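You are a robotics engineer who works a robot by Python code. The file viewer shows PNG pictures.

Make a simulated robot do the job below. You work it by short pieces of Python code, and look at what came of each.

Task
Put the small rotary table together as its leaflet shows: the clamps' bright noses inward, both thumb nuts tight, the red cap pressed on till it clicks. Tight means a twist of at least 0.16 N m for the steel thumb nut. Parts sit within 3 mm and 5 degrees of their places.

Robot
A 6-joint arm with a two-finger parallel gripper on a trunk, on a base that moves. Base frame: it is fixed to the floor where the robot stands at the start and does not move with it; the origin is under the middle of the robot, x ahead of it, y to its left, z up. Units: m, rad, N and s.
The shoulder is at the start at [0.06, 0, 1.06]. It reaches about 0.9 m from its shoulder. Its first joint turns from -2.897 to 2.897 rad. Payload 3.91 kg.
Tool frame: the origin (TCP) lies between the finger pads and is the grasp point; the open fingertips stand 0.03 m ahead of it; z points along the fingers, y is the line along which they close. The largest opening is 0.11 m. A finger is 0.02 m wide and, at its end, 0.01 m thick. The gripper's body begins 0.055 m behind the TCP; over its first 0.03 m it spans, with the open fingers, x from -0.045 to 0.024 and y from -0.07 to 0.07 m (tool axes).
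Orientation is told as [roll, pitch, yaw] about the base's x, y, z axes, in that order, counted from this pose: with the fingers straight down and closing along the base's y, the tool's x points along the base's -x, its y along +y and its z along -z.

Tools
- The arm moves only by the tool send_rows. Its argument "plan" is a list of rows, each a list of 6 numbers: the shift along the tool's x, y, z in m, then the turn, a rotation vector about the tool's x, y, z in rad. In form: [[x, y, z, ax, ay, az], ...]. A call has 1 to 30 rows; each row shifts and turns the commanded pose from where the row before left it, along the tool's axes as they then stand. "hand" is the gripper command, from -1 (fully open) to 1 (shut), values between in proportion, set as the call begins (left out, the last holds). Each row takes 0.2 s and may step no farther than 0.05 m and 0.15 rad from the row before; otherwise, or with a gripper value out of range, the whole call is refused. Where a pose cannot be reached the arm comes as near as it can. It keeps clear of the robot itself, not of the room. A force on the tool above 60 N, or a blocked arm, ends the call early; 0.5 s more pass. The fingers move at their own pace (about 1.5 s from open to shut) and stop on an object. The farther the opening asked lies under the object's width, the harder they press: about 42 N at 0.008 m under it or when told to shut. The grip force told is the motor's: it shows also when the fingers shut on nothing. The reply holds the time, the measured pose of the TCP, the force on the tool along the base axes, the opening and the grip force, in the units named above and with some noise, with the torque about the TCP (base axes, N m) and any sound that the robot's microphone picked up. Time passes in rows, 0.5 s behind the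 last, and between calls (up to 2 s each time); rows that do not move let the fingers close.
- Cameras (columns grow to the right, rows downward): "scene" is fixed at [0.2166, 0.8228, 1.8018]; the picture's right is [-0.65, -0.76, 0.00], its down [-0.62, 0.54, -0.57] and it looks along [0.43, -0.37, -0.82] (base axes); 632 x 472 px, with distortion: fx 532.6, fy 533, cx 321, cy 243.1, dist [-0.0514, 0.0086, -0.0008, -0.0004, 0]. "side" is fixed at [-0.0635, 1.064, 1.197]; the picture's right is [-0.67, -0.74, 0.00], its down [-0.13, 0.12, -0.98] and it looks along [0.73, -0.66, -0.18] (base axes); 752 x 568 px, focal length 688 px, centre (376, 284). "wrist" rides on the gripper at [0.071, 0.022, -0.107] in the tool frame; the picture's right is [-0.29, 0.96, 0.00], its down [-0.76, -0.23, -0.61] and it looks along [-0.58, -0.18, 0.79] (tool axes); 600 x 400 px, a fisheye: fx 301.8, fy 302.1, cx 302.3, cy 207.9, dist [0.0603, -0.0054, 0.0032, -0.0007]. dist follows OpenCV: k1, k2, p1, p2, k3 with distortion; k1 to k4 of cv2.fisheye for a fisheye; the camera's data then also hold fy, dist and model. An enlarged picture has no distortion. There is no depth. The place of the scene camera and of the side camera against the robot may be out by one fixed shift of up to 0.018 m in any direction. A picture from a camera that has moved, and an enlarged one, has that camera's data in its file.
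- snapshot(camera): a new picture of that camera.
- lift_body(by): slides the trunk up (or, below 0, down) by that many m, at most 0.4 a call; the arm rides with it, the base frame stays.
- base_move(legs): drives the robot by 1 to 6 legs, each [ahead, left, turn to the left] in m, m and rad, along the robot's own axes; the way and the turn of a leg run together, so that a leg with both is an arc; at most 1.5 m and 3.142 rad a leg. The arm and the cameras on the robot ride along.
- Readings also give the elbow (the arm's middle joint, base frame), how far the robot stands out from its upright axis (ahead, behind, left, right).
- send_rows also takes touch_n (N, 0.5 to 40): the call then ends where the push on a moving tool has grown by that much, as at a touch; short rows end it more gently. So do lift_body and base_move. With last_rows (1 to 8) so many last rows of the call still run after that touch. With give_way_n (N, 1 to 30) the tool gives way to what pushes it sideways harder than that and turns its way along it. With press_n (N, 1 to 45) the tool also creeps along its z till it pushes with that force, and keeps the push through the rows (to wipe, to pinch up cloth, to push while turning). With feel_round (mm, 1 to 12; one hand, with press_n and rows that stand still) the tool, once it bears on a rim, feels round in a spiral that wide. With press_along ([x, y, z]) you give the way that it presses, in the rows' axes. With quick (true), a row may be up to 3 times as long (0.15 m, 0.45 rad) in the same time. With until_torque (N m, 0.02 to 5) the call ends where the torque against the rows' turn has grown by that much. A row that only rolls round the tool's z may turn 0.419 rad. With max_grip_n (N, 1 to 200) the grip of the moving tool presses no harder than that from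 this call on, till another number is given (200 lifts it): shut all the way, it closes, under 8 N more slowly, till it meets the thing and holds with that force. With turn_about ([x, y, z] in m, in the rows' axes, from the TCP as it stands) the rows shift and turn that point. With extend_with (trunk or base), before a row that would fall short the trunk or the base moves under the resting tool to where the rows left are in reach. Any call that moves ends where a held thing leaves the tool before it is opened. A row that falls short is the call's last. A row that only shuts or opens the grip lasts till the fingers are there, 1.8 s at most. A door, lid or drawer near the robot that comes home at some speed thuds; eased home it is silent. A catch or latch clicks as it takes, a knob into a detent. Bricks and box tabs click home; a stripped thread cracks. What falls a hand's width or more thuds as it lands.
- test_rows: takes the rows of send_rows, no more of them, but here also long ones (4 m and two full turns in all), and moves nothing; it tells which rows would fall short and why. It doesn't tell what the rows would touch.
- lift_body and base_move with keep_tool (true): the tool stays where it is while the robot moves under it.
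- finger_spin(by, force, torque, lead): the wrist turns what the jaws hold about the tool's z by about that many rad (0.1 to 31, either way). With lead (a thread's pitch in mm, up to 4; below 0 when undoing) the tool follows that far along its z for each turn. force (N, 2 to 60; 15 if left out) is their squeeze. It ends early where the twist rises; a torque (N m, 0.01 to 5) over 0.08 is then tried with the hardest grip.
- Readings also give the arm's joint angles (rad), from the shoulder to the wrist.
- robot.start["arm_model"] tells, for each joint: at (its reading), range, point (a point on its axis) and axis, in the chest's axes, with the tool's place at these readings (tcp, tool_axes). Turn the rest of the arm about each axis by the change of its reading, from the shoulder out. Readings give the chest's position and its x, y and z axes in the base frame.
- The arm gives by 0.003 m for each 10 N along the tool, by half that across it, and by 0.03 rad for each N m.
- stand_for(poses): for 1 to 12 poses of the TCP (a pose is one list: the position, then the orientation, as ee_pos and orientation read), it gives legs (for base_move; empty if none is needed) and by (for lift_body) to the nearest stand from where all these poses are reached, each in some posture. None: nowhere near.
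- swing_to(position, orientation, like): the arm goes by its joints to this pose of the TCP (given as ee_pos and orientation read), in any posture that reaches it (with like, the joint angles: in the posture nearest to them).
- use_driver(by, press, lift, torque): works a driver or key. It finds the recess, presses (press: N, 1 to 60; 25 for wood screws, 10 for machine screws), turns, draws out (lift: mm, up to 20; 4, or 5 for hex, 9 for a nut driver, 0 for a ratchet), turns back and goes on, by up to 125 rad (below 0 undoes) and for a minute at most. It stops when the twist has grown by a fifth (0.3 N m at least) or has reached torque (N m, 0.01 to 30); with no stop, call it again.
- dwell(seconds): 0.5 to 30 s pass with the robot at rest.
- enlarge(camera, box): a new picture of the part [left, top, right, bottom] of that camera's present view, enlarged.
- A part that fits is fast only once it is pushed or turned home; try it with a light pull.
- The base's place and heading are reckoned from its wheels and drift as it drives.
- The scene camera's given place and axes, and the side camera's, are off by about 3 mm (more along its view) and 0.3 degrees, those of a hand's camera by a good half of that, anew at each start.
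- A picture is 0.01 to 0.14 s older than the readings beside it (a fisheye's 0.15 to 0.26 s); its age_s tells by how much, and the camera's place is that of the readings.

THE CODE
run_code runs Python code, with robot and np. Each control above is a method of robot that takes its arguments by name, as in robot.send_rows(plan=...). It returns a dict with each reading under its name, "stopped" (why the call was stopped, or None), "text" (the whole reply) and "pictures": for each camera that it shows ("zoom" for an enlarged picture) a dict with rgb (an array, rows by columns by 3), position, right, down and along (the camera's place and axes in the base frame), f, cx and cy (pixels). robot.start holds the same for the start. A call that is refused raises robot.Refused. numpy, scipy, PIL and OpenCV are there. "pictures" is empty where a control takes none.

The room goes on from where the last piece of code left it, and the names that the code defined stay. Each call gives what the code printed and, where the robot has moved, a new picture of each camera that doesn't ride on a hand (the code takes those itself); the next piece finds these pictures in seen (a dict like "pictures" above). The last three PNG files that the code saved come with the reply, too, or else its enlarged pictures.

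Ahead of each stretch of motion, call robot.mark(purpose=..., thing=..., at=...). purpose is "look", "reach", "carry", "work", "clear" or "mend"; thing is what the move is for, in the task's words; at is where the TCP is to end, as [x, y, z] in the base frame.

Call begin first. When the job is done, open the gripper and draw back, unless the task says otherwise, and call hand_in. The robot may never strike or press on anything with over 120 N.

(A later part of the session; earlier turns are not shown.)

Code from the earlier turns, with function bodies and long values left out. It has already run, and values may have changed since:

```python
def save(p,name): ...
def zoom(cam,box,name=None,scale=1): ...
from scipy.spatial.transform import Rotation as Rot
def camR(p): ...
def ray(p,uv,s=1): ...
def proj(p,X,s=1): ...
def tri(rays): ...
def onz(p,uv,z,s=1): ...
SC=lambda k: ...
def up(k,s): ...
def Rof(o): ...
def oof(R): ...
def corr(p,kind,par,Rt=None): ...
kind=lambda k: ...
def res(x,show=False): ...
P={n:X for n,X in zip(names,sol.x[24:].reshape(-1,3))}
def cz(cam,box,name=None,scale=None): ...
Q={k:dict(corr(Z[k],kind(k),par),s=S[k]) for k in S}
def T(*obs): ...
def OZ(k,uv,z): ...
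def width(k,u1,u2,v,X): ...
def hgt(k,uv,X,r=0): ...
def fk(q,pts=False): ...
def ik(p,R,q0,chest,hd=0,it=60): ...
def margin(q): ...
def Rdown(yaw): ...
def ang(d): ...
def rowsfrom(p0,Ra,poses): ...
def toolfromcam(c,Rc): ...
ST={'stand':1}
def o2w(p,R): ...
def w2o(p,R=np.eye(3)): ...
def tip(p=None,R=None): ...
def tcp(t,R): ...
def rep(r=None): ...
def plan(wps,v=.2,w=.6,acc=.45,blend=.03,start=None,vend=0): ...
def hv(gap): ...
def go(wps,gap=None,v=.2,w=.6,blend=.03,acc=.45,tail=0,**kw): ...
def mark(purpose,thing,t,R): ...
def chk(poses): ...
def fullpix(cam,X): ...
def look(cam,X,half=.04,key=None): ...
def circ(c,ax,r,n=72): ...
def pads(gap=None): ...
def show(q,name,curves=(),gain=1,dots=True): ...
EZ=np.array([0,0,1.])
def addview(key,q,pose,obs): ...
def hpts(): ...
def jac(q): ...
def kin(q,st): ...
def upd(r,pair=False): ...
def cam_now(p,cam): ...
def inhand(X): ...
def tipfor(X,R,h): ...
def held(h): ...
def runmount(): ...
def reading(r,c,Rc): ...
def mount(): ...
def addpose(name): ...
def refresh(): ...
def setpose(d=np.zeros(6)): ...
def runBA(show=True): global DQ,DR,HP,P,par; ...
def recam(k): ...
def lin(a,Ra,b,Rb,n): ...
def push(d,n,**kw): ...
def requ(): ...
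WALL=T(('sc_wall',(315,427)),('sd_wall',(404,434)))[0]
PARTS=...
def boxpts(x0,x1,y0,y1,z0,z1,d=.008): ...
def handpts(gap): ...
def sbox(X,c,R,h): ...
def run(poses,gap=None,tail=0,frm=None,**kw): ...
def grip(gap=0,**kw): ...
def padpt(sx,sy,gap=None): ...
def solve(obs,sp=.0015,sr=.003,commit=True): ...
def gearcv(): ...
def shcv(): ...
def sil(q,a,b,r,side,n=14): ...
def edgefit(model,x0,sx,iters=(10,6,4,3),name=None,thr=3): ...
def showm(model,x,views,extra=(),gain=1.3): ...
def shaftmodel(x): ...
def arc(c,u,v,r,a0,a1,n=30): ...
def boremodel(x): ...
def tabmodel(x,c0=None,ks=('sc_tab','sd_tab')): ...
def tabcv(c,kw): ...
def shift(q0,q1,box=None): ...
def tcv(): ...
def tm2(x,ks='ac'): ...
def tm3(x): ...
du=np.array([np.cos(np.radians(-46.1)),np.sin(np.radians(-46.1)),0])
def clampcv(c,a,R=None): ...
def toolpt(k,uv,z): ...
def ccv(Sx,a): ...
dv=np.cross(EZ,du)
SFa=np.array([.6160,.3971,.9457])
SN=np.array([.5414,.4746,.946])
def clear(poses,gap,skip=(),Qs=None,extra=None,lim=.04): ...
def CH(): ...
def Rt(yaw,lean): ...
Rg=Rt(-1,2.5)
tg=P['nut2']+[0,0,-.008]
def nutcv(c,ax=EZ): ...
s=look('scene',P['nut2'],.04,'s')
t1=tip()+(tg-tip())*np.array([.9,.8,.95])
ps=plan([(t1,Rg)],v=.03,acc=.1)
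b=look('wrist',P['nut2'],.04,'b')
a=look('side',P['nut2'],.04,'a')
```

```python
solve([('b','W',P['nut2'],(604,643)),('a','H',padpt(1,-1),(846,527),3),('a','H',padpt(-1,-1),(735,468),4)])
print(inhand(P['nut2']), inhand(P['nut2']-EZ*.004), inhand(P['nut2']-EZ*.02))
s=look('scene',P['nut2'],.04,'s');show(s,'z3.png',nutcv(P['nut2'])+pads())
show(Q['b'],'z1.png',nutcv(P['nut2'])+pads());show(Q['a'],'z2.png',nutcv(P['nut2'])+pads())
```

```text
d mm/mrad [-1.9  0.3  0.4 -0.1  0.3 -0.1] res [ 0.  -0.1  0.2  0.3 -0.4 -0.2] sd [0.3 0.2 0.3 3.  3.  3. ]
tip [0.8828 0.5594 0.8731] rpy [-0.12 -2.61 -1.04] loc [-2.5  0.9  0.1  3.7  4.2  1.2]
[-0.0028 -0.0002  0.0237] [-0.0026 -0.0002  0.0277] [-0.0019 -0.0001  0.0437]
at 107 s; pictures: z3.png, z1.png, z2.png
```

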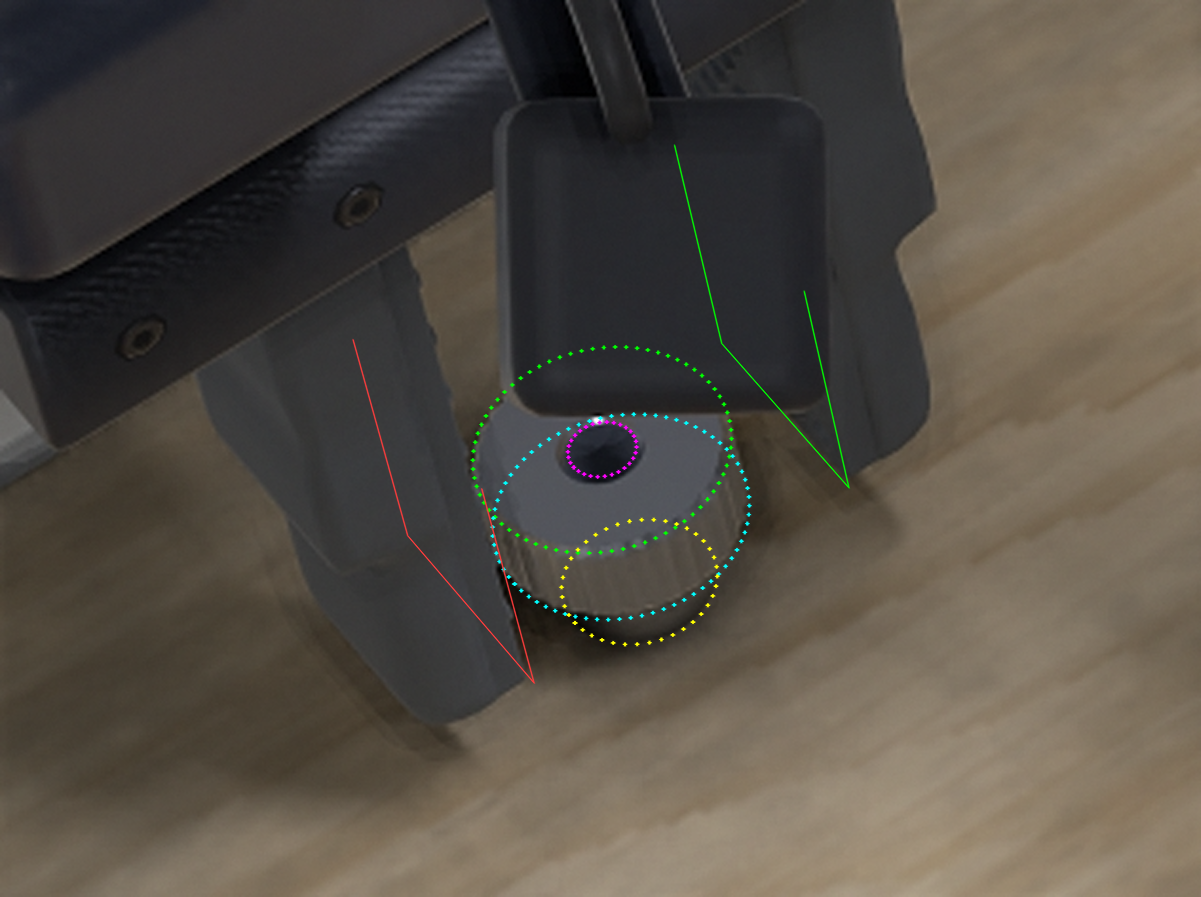

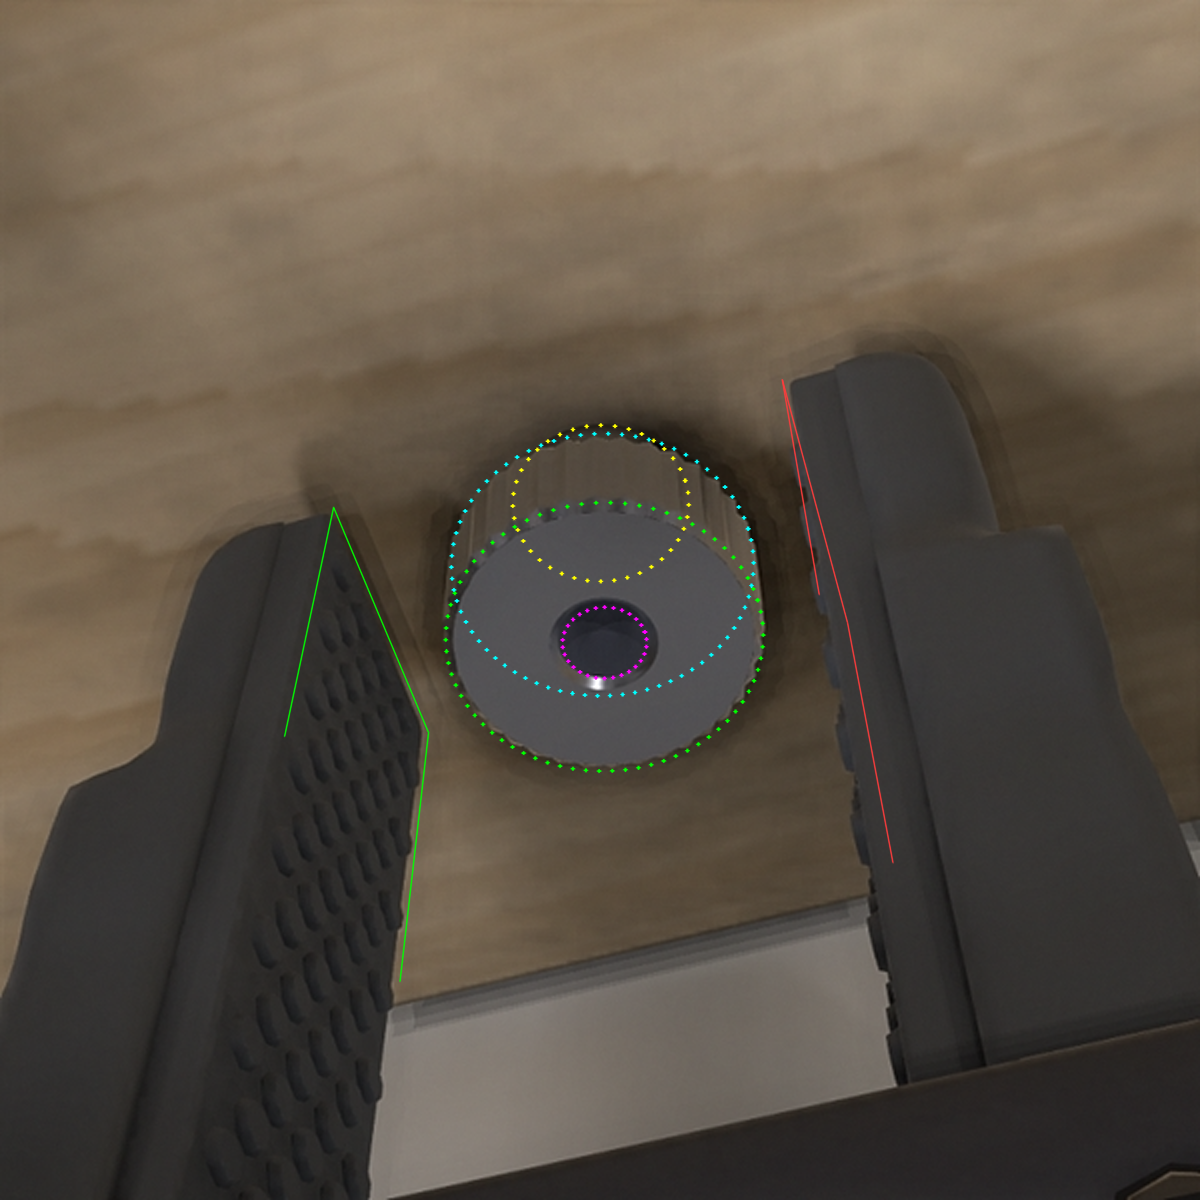

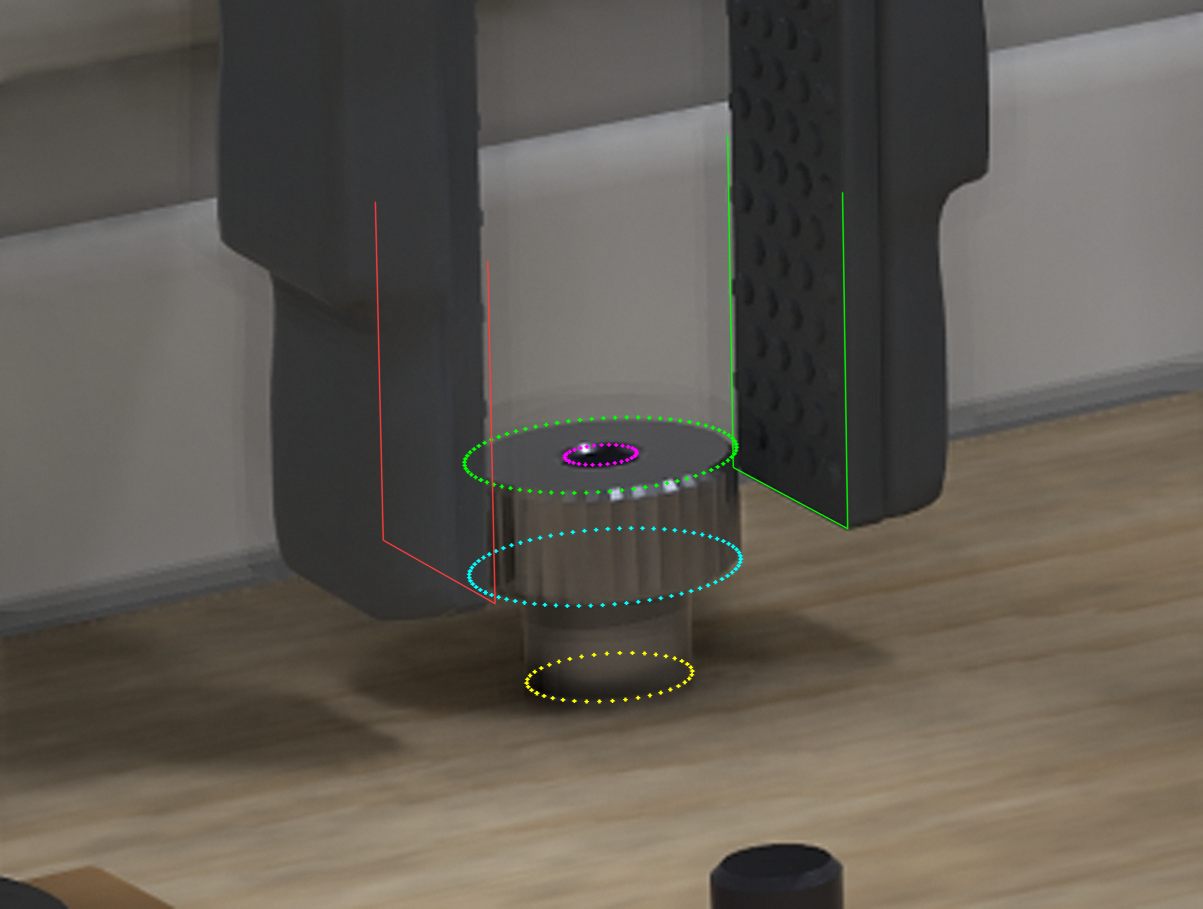

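```python
push([.0019,-.0001,-.0012],2,tail=1)
grip(0,max_grip_n=25)
b=look('wrist',P['nut2'],.04,'b');show(b,'z1.png',nutcv(P['nut2'])+pads())
a=look('side',P['nut2'],.04,'a');show(a,'z2.png',nutcv(P['nut2'])+pads())
print(inhand(P['nut2']))
```

```text
miss mm [ 0.2 -0.4  0.9] deg [-0.09 -0.14 -0.04]
tip [0.8848 0.559  0.8725] (ee [0.8847 0.5588 0.8729] ) rpy [-0.15 -2.65 -1.05] F [0.2, -0.5, 0.2] M [0.02, 0.01, 0.02] gap 0.032 grip 0.0 stop None
  >> joints allow a turn about the tool's z of: [2.967, -2.967]
miss mm [ 0.7  0.3 -0.1] deg [-0.09  0.14  0.  ]
tip [0.8852 0.5592 0.8724] (ee [0.8848 0.5593 0.873 ] ) rpy [-0.18 -2.6  -1.05] F [0.2, 0.6, -0.6] M [-0.01, 0.01, -0.01] gap 0.0215 grip 22.9 stop None
  >> mean force: [0.14, -0.14, 0.23]
  >> joints allow a turn about the tool's z of: [2.967, -2.967]
[-0.0004 -0.0001  0.0229]
at 109 s; pictures: scene, side, z1.png, z2.png
```

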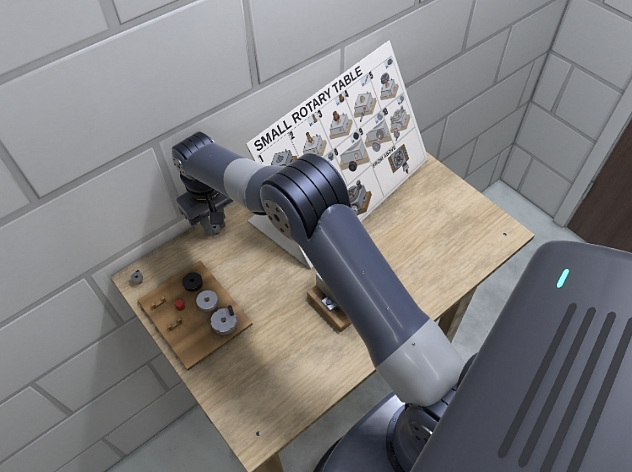

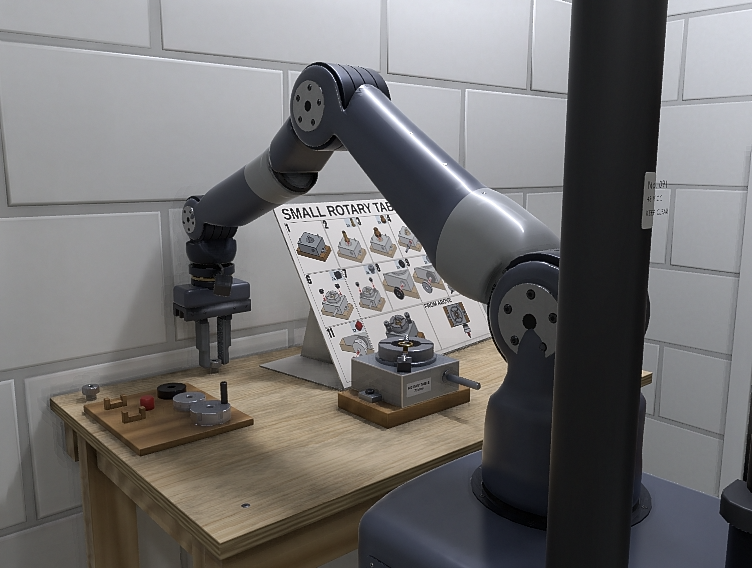

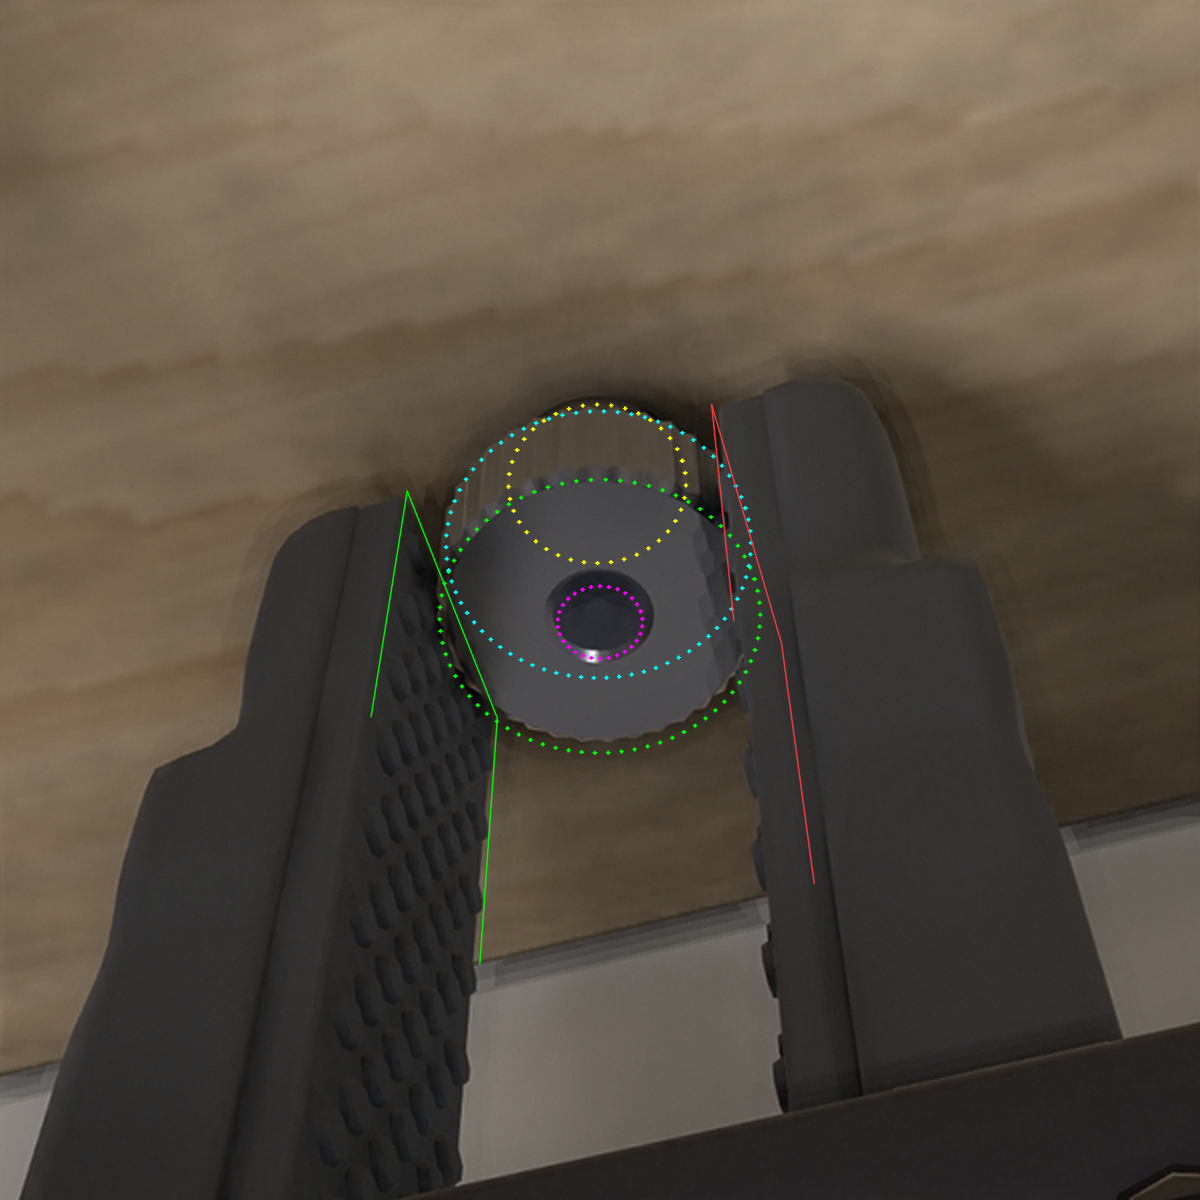

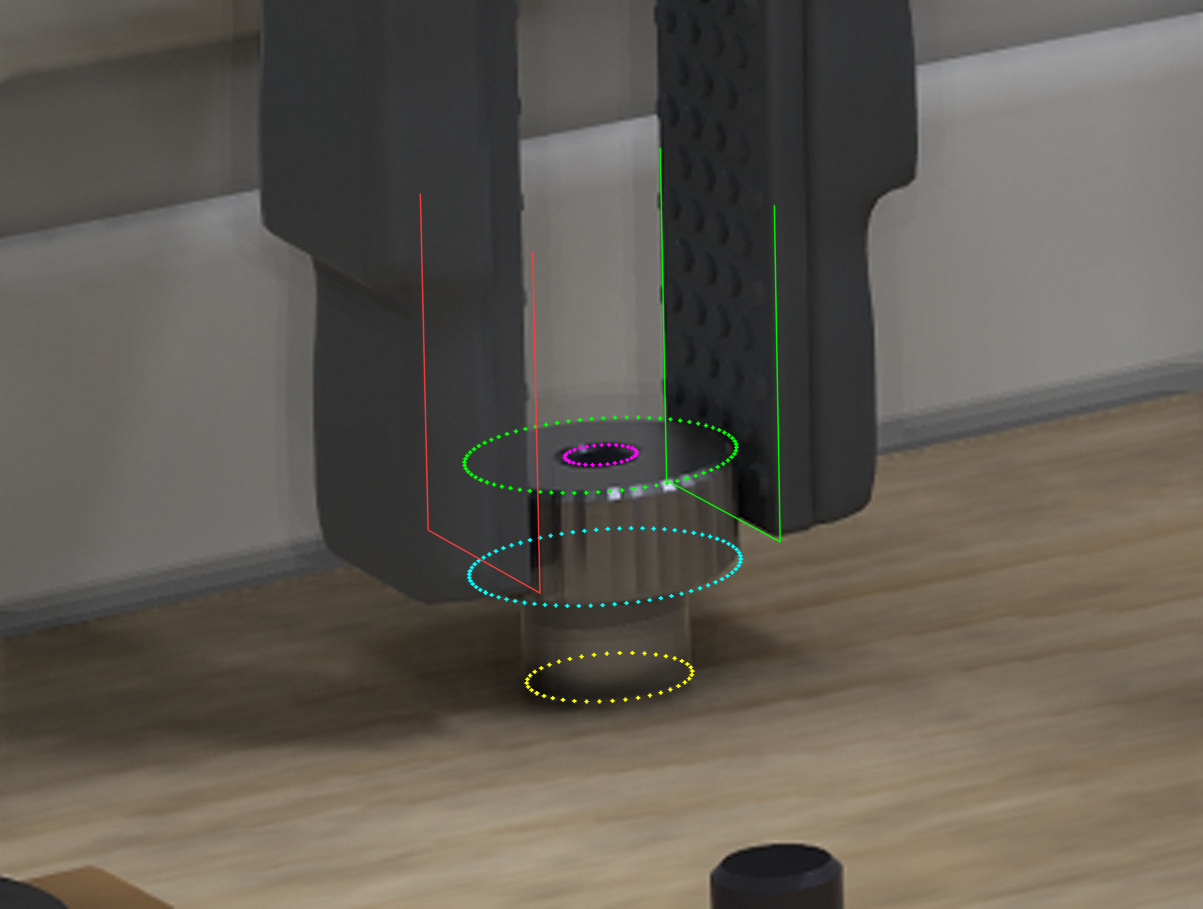

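```python
solve([('b','W',P['nut2']+[0,.0002,0],(599,614)),('a','H',padpt(1,-1),(772,534),4),('a','H',padpt(-1,-1),(659,478),4)])
hn=inhand(P['nut2']+[0,.0002,0]);an=EZ@ST['R'];hb=hn-an*.0197;print(hn,an,hb)
Rn0=ST['R'].copy()
RZ=lambda d:Rot.from_euler('z',d,degrees=True).as_matrix()
PARTS.pop('nut2',None)
Rp=RZ(134)@Rn0
hov=tipfor(SFa+EZ*.006,Rp,hb);t0=tip();print(hov)
wps=[(t0+[-.006,0,.02],Rn0),(np.array([.84,.575,.945]),Rn0),(np.array([.68,.53,.995]),RZ(25)@Rn0),(hov+[0,0.004,.025],RZ(125)@Rn0),(hov,Rp)]
ps=plan(wps,v=.2,w=.7,blend=.03)
nutpts=np.vstack([circ(hb,an,.007,12),circ(hb+an*.01,an,.0113,12)])
clear(ps,.0215,extra=nutpts)
print(np.abs(np.array(rowsfrom(ST['p'],ST['R'],ps))).max(0))
```

```text
d mm/mrad [0.5 0.1 0.3 0.1 0.1 0.3] res [-0.5 -0.1  0.6  0.7  0.7 -0.5] sd [0.3 0.2 0.4 3.  3.  3. ]
tip [0.8858 0.5593 0.8727] rpy [-0.17 -2.6  -1.03] loc [-1.5  0.7  0.4  2.6  0.1  0.7]
[0.0002 0.     0.0231] [-0.0453 -0.003  -0.999 ] [0.001  0.0001 0.0428]
[0.6157 0.3975 0.9645]
rows 23 ik err 0.0 margin 0.27 max dq 0.17 q end [ 0.4   0.42  0.    1.71  0.02  1.05 -2.74]
{'stud_f': (7.1, 22), 'bench': (8.0, 0), 'table': (9.8, 22), 'wall': (12.5, 0), 'clampF': (12.7, 22), 'flange': (21.2, 22), 'leaflet': (21.7, 5), 'housing': (27.0, 22)}
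[0.0364 0.0087 0.0304 0.0061 0.0004 0.135 ]
at 109 s; pictures: none, as the robot has not moved
```

```python
mark('carry','first thumb nut',hov,Rp)
ST['loc']=np.zeros(6)
run(ps,tail=4)
def nutviews(S,half=.035):
    cv=lambda:nutcv(held(hn),ST['R']@an)+[circ(S,EZ,.0025,24)]
    a=look('side',S+EZ*.008,half,'a');show(a,'z1.png',cv(),gain=1.3)
    s=look('scene',S+EZ*.008,half,'s');show(s,'z2.png',cv(),gain=1.3)
    b=look('wrist',S+EZ*.008,.07,'b');show(b,'z3.png',cv()+[circ(P['post'],EZ,.004,24),circ(SN if S is SFa else SFa,EZ,.0025,24)],gain=1.3)
nutviews(SFa);print(held(hb)-SFa)
```

```text
miss mm [ 1.5 -1.2 -1.5] deg [-0.01 -0.2   0.03]
tip [0.6173 0.3962 0.9631] (ee [0.6178 0.3969 0.9634] ) rpy [ -0.26  -2.51 132.99] F [0.2, 1.3, -0.3] M [-0.02, 0.03, 0.01] gap 0.0215 grip 22.9 stop None
  >> mean force: [0.12, 0.02, -0.47]
  >> joints allow a turn about the tool's z of: [5.76, -0.175]
[ 0.0016 -0.0012  0.0045]
at 115 s; pictures: scene, side, z1.png, z2.png, z3.png
```

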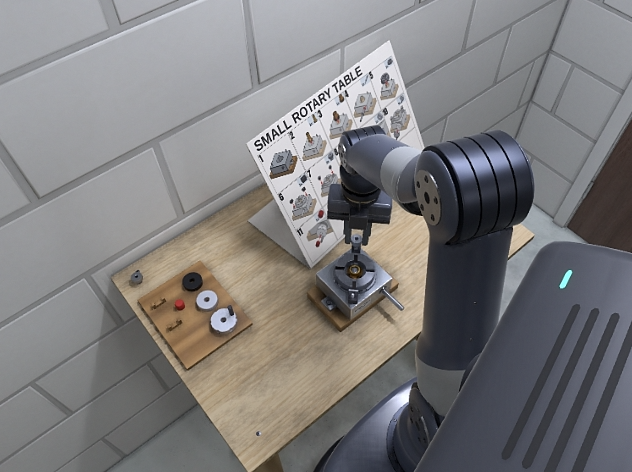

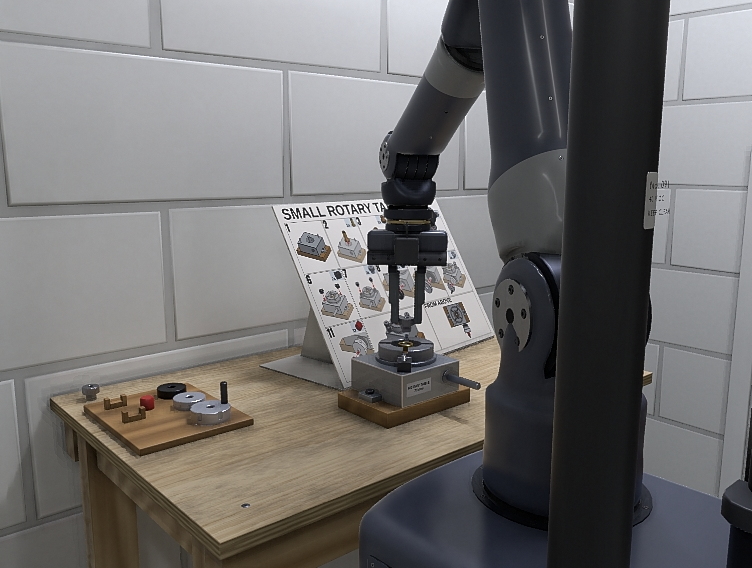

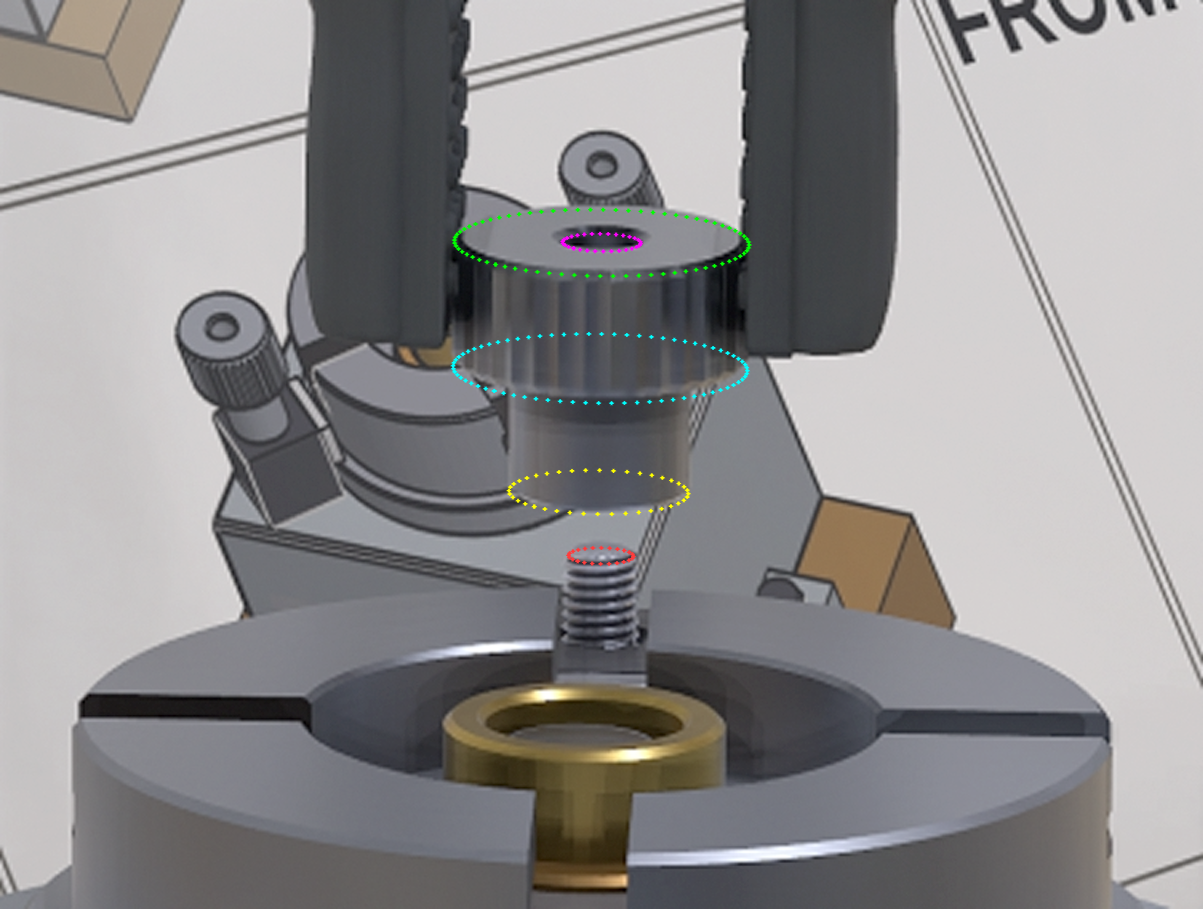

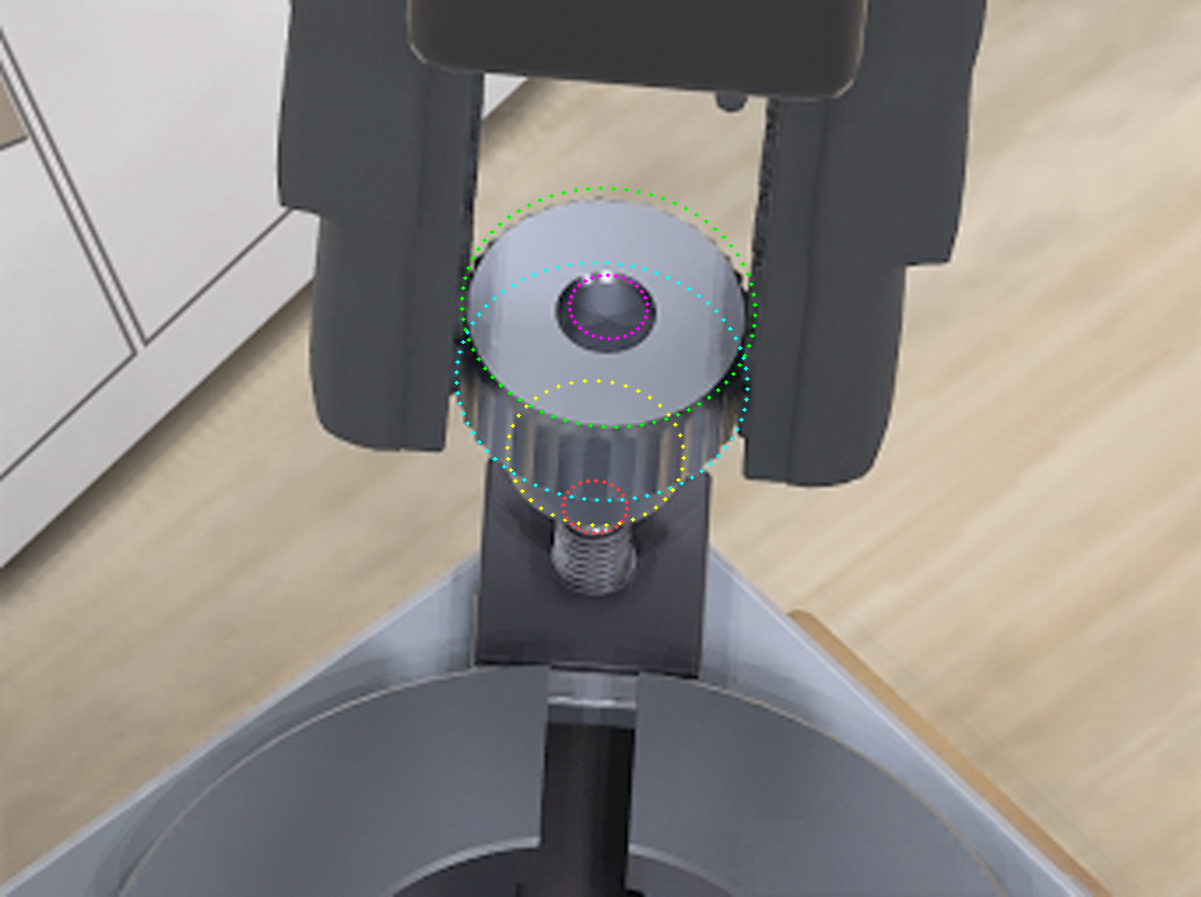

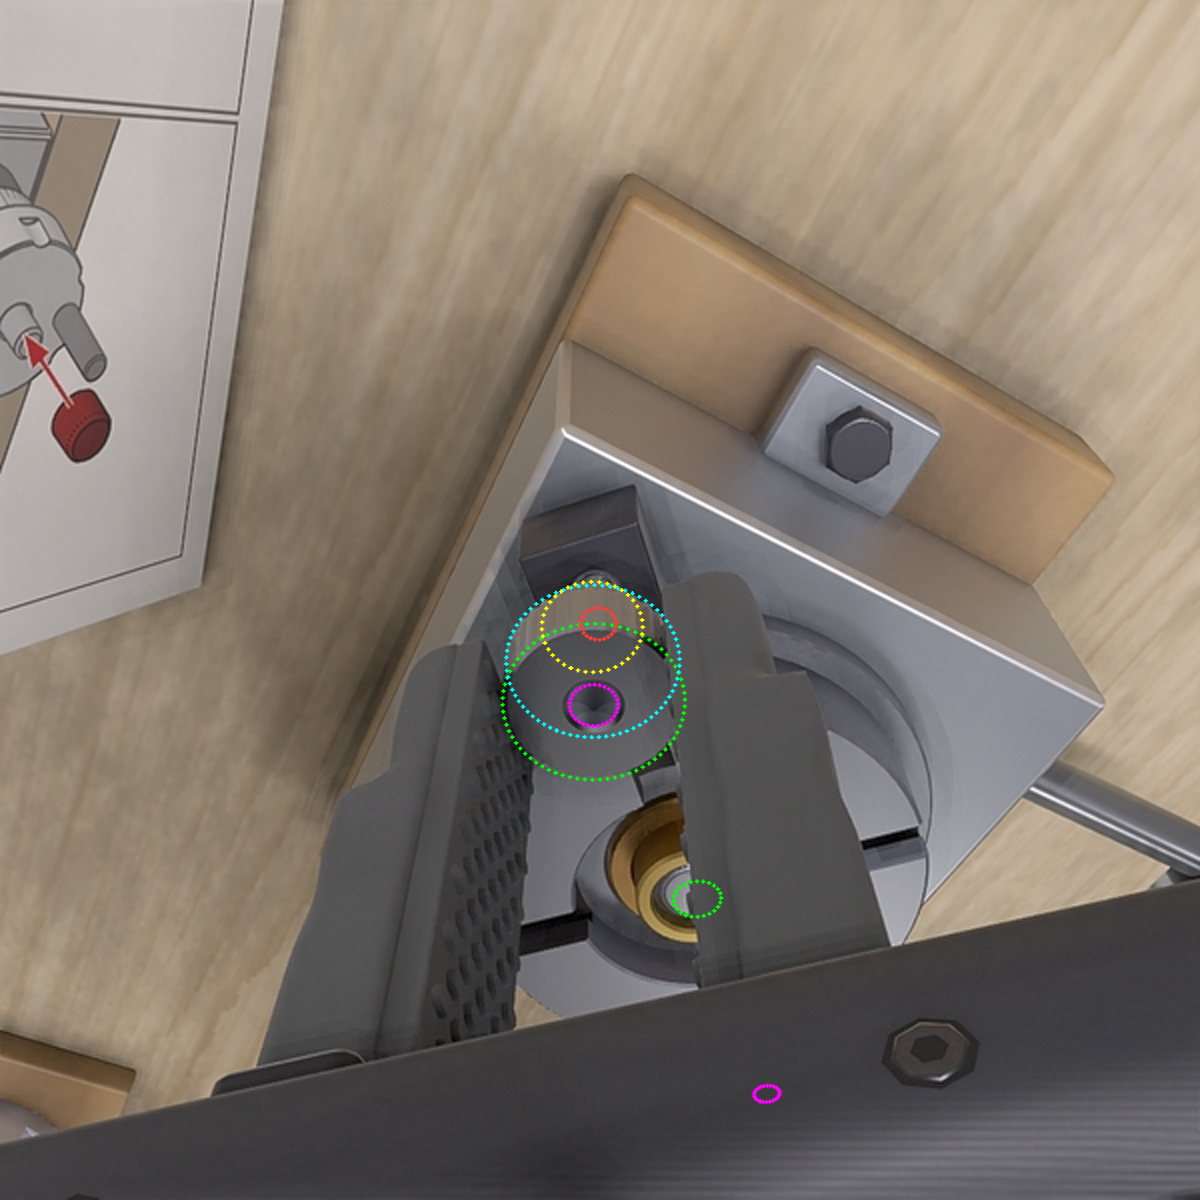

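```python
X,e=T(('a',(601,237)),('s',(606.5,312)));print(X,e,X-held(hn),(X-SFa)*1e3)
Q['a0'],Q['s0']=Q['a'],Q['s']
solve([('a','H',hn,(601,237),1),('s','H',hn,(606.5,312),1)])
print((held(hb)-SFa)*1e3, ST['R']@an)
```

```text
[0.6169 0.3966 0.9706] [0.06 0.06] [-0.0006  0.0007  0.0006] [ 0.8993 -0.4937 24.8598]
d mm/mrad [-0.6  0.7  0.6  0.1  0.1  0. ] res [-0.7  0.1  0.7 -0. ] sd [0.1 0.1 0.1 3.  3.  3. ]
tip [0.6166 0.397  0.9637] rpy [ -0.26  -2.52 132.99] loc [-0.6  0.7  0.6  0.1  1.4 -0.2]
[ 0.9453 -0.5012  5.154 ] [-0.002  0.     1.   ]
at 115 s; pictures: none, as the robot has not moved
```

```python
t=tip();R=ST['R'];c=np.array([-.0009,.0005,0])
ps=lin(t,R,t+c+[0,0,-.003],R,2)+lin(t+c+[0,0,-.003],R,t+c+[0,0,-.009],R,6)
run(ps,touch_n=3)
nutviews(SFa);print((held(hb)-SFa)*1e3)
```

```text
miss mm [-0.6  0.1  1.6] deg [0.01 0.16 0.04]
tip [0.6151 0.3976 0.9563] (ee [0.6151 0.3979 0.9567] ) rpy [ -0.22  -2.56 133.  ] F [-1.7, -0.9, 1.2] M [0.04, 0.06, -0.01] gap 0.0215 grip 22.6 stop stopped in row 6: the force on the tool changed by as much as was asked; the commanded pose now lies on the row's line, as far along as the tool got
  >> joints allow a turn about the tool's z of: [5.76, -0.175]
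  >> stopped in row 6: the force on the tool changed by as much as was asked; the commanded pose now lies on the row's line, as far along as the tool got
[-0.5551  0.1201 -2.2008]
at 117 s; pictures: scene, side, z1.png, z2.png, z3.png
```

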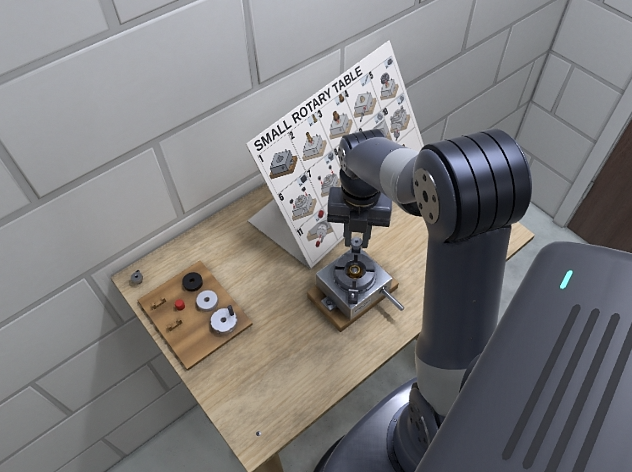

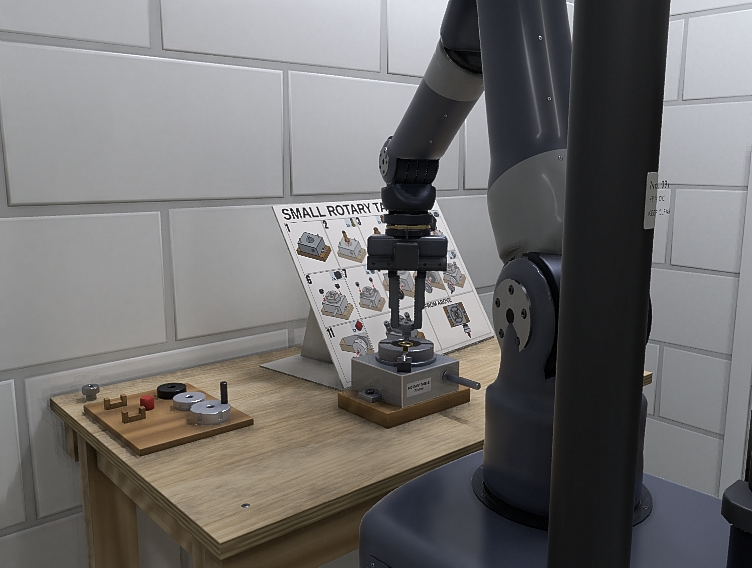

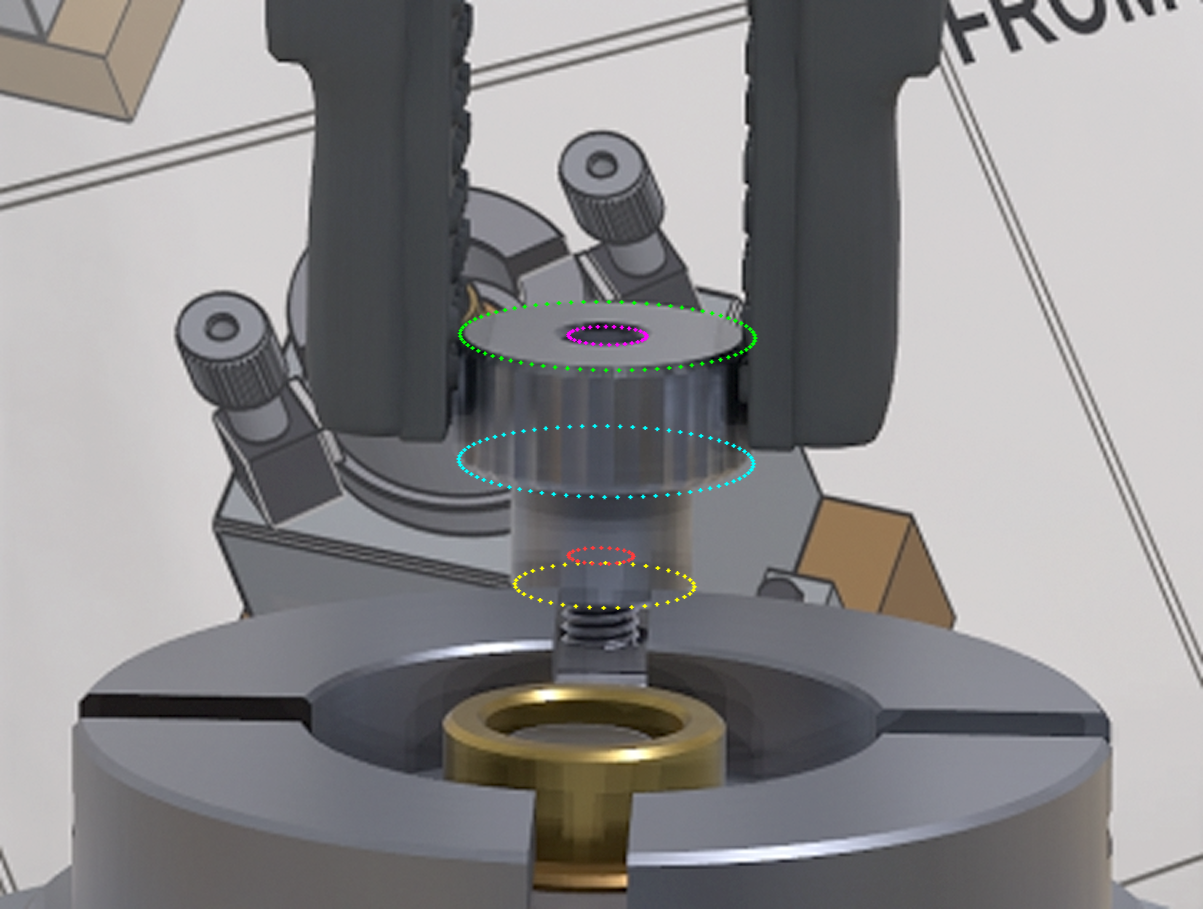

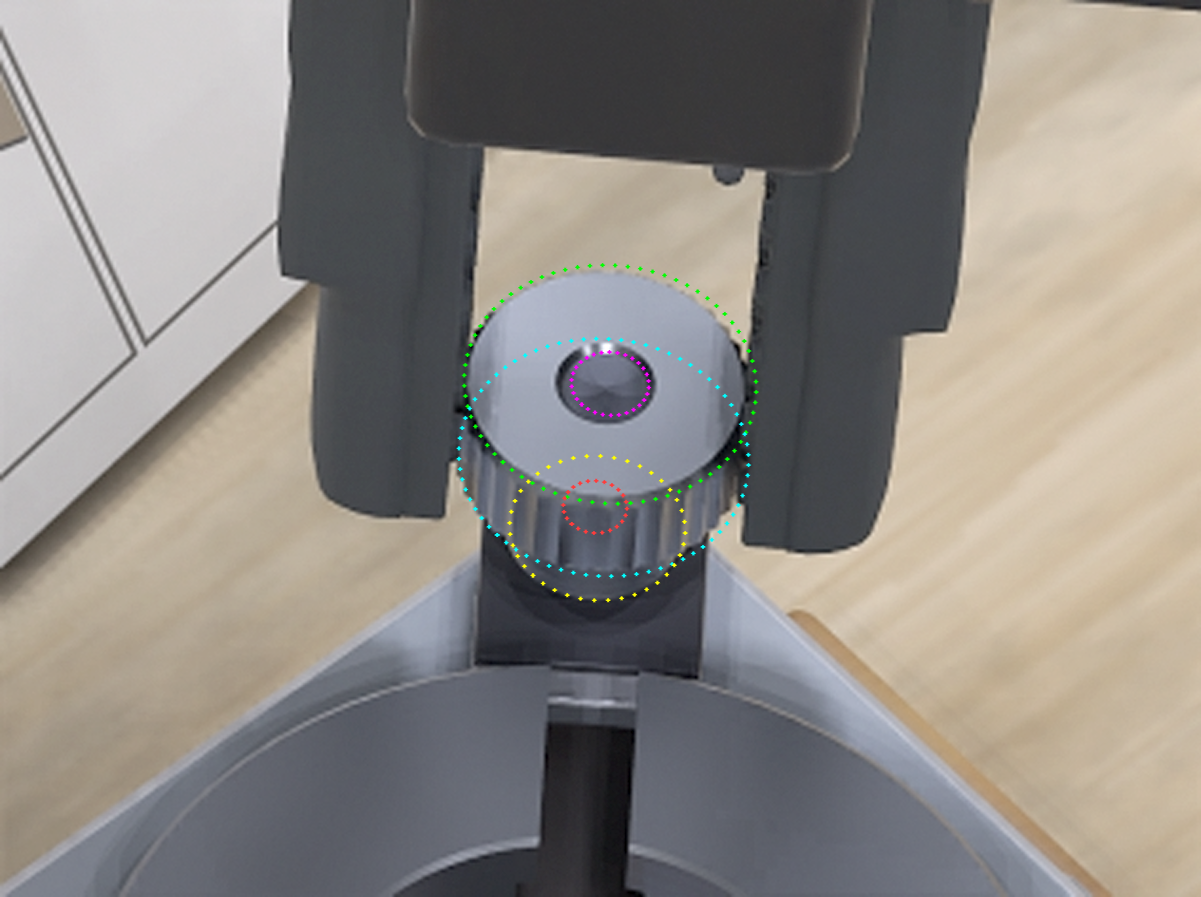

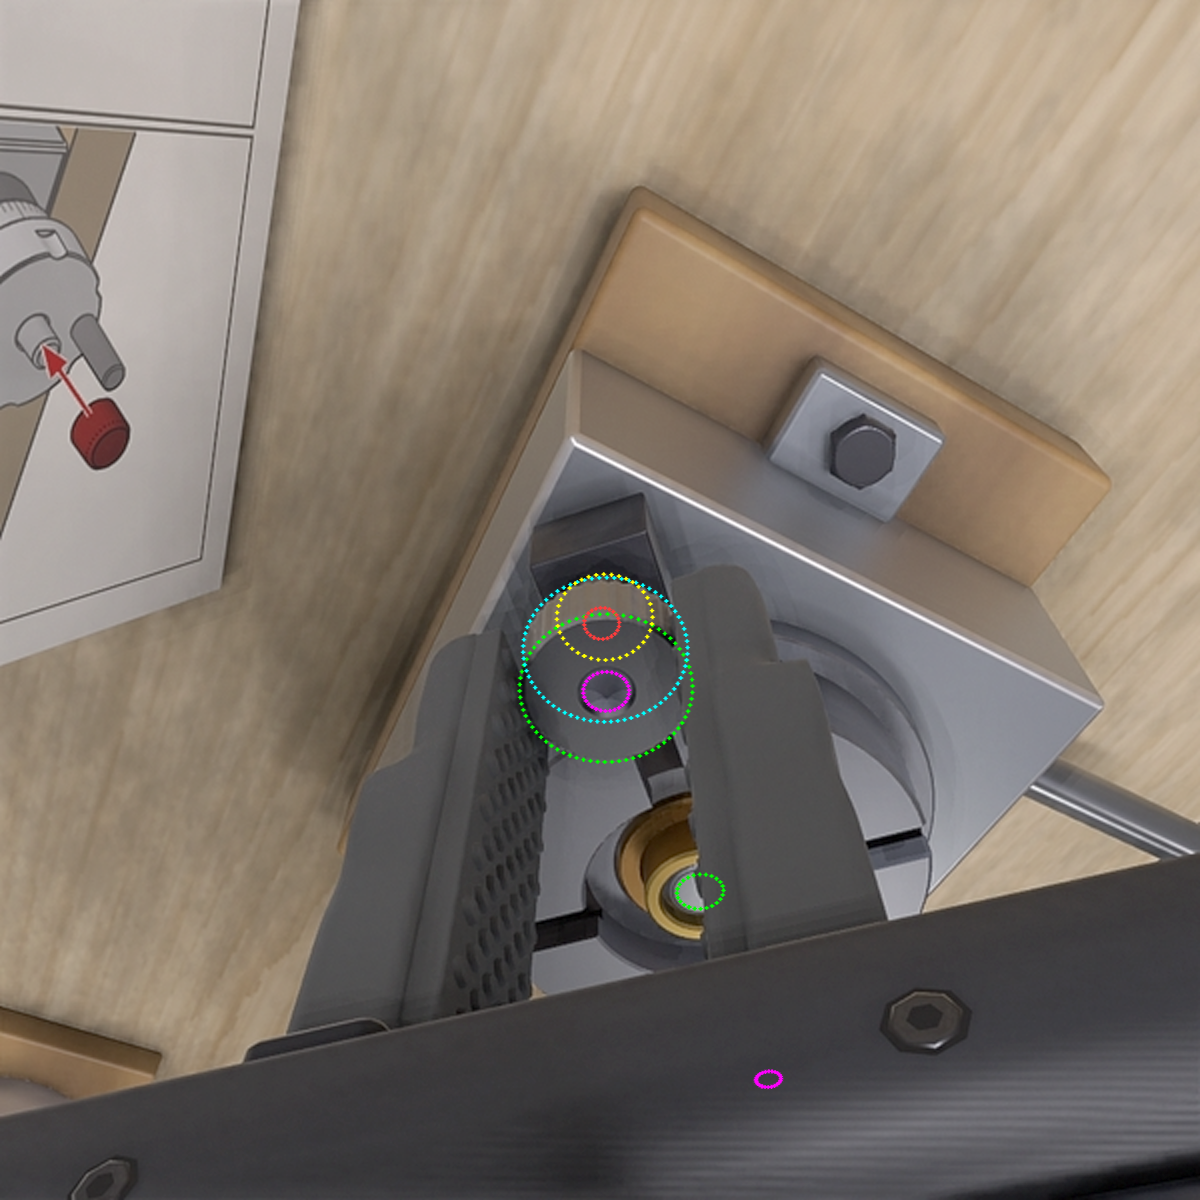

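```python
X,e=T(('a',(604,335)),('s',(606,383)));print(X,e,(X-SFa)*1e3)
def nutmodel(views):
    def m(x):
        ax=np.array([x[3],x[4],1.]);ax/=np.linalg.norm(ax);c=x[:3];o=[]
        for k in views:
            v=Q[k]['position']-c;az=np.degrees(np.arctan2(v[1],v[0]))
            u1=np.array([np.cos(np.radians(az)),np.sin(np.radians(az)),0]);u1-=ax*(u1@ax);u1/=np.linalg.norm(u1);u2=np.cross(ax,u1)
            A=lambda cc,r,a0,a1,n=30:cc+r*(np.cos(np.radians(np.linspace(a0,a1,n)))[:,None]*u1+np.sin(np.radians(np.linspace(a0,a1,n)))[:,None]*u2)
            o+=[(k,A(c,x[5],-60,60)),(k,A(c,x[5],125,235)),(k,A(c,x[6],0,360,40))]
            if Q[k]['cam']=='side':
                o+=[(k,A(c-ax*x[7],.0069,-70,70))]+[(k,c-ax*np.linspace(.0135,.019,12)[:,None]+s*.0069*u2) for s in(1,-1)]
        return o
    return m
for vs,X0 in((('a0','s0'),np.array([0.6169,0.3966,0.9706])),(('a','s'),X)):
    m=nutmodel(vs);x=edgefit(m,np.r_[X0,0,0,.0106,.0037,.0197],[.001]*3+[.05,.05,.0003,.0003,.0005],iters=(6,4,3,3))
    ax=np.r_[x[3:5],1];print('tilt du,dv',np.degrees(ax@du),np.degrees(ax@dv),'bottom',(x[:3]-ax*x[7]-SFa)*1e3)
showm(m,x,vs)
```

```text
[0.6156 0.3974 0.9632] [0.03 0.03] [-0.4004  0.3087 17.5103]
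n 244 med 0.27 in 0.89 x [616.94 396.71 970.6   -2.87  12.54  10.6    3.84  19.67]
tilt du,dv -0.6315769396760553 0.3795893300114168 bottom [ 0.9972 -0.641   5.2351]
n 233 med 0.26 in 0.9 x [615.57 397.57 963.38   1.55   2.85  10.61   3.84  19.59]
tilt du,dv -0.05593705835210976 0.17712694282936445 bottom [-0.4609  0.4132 -1.9133]
at 117 s; pictures: z1.png, z2.png
```

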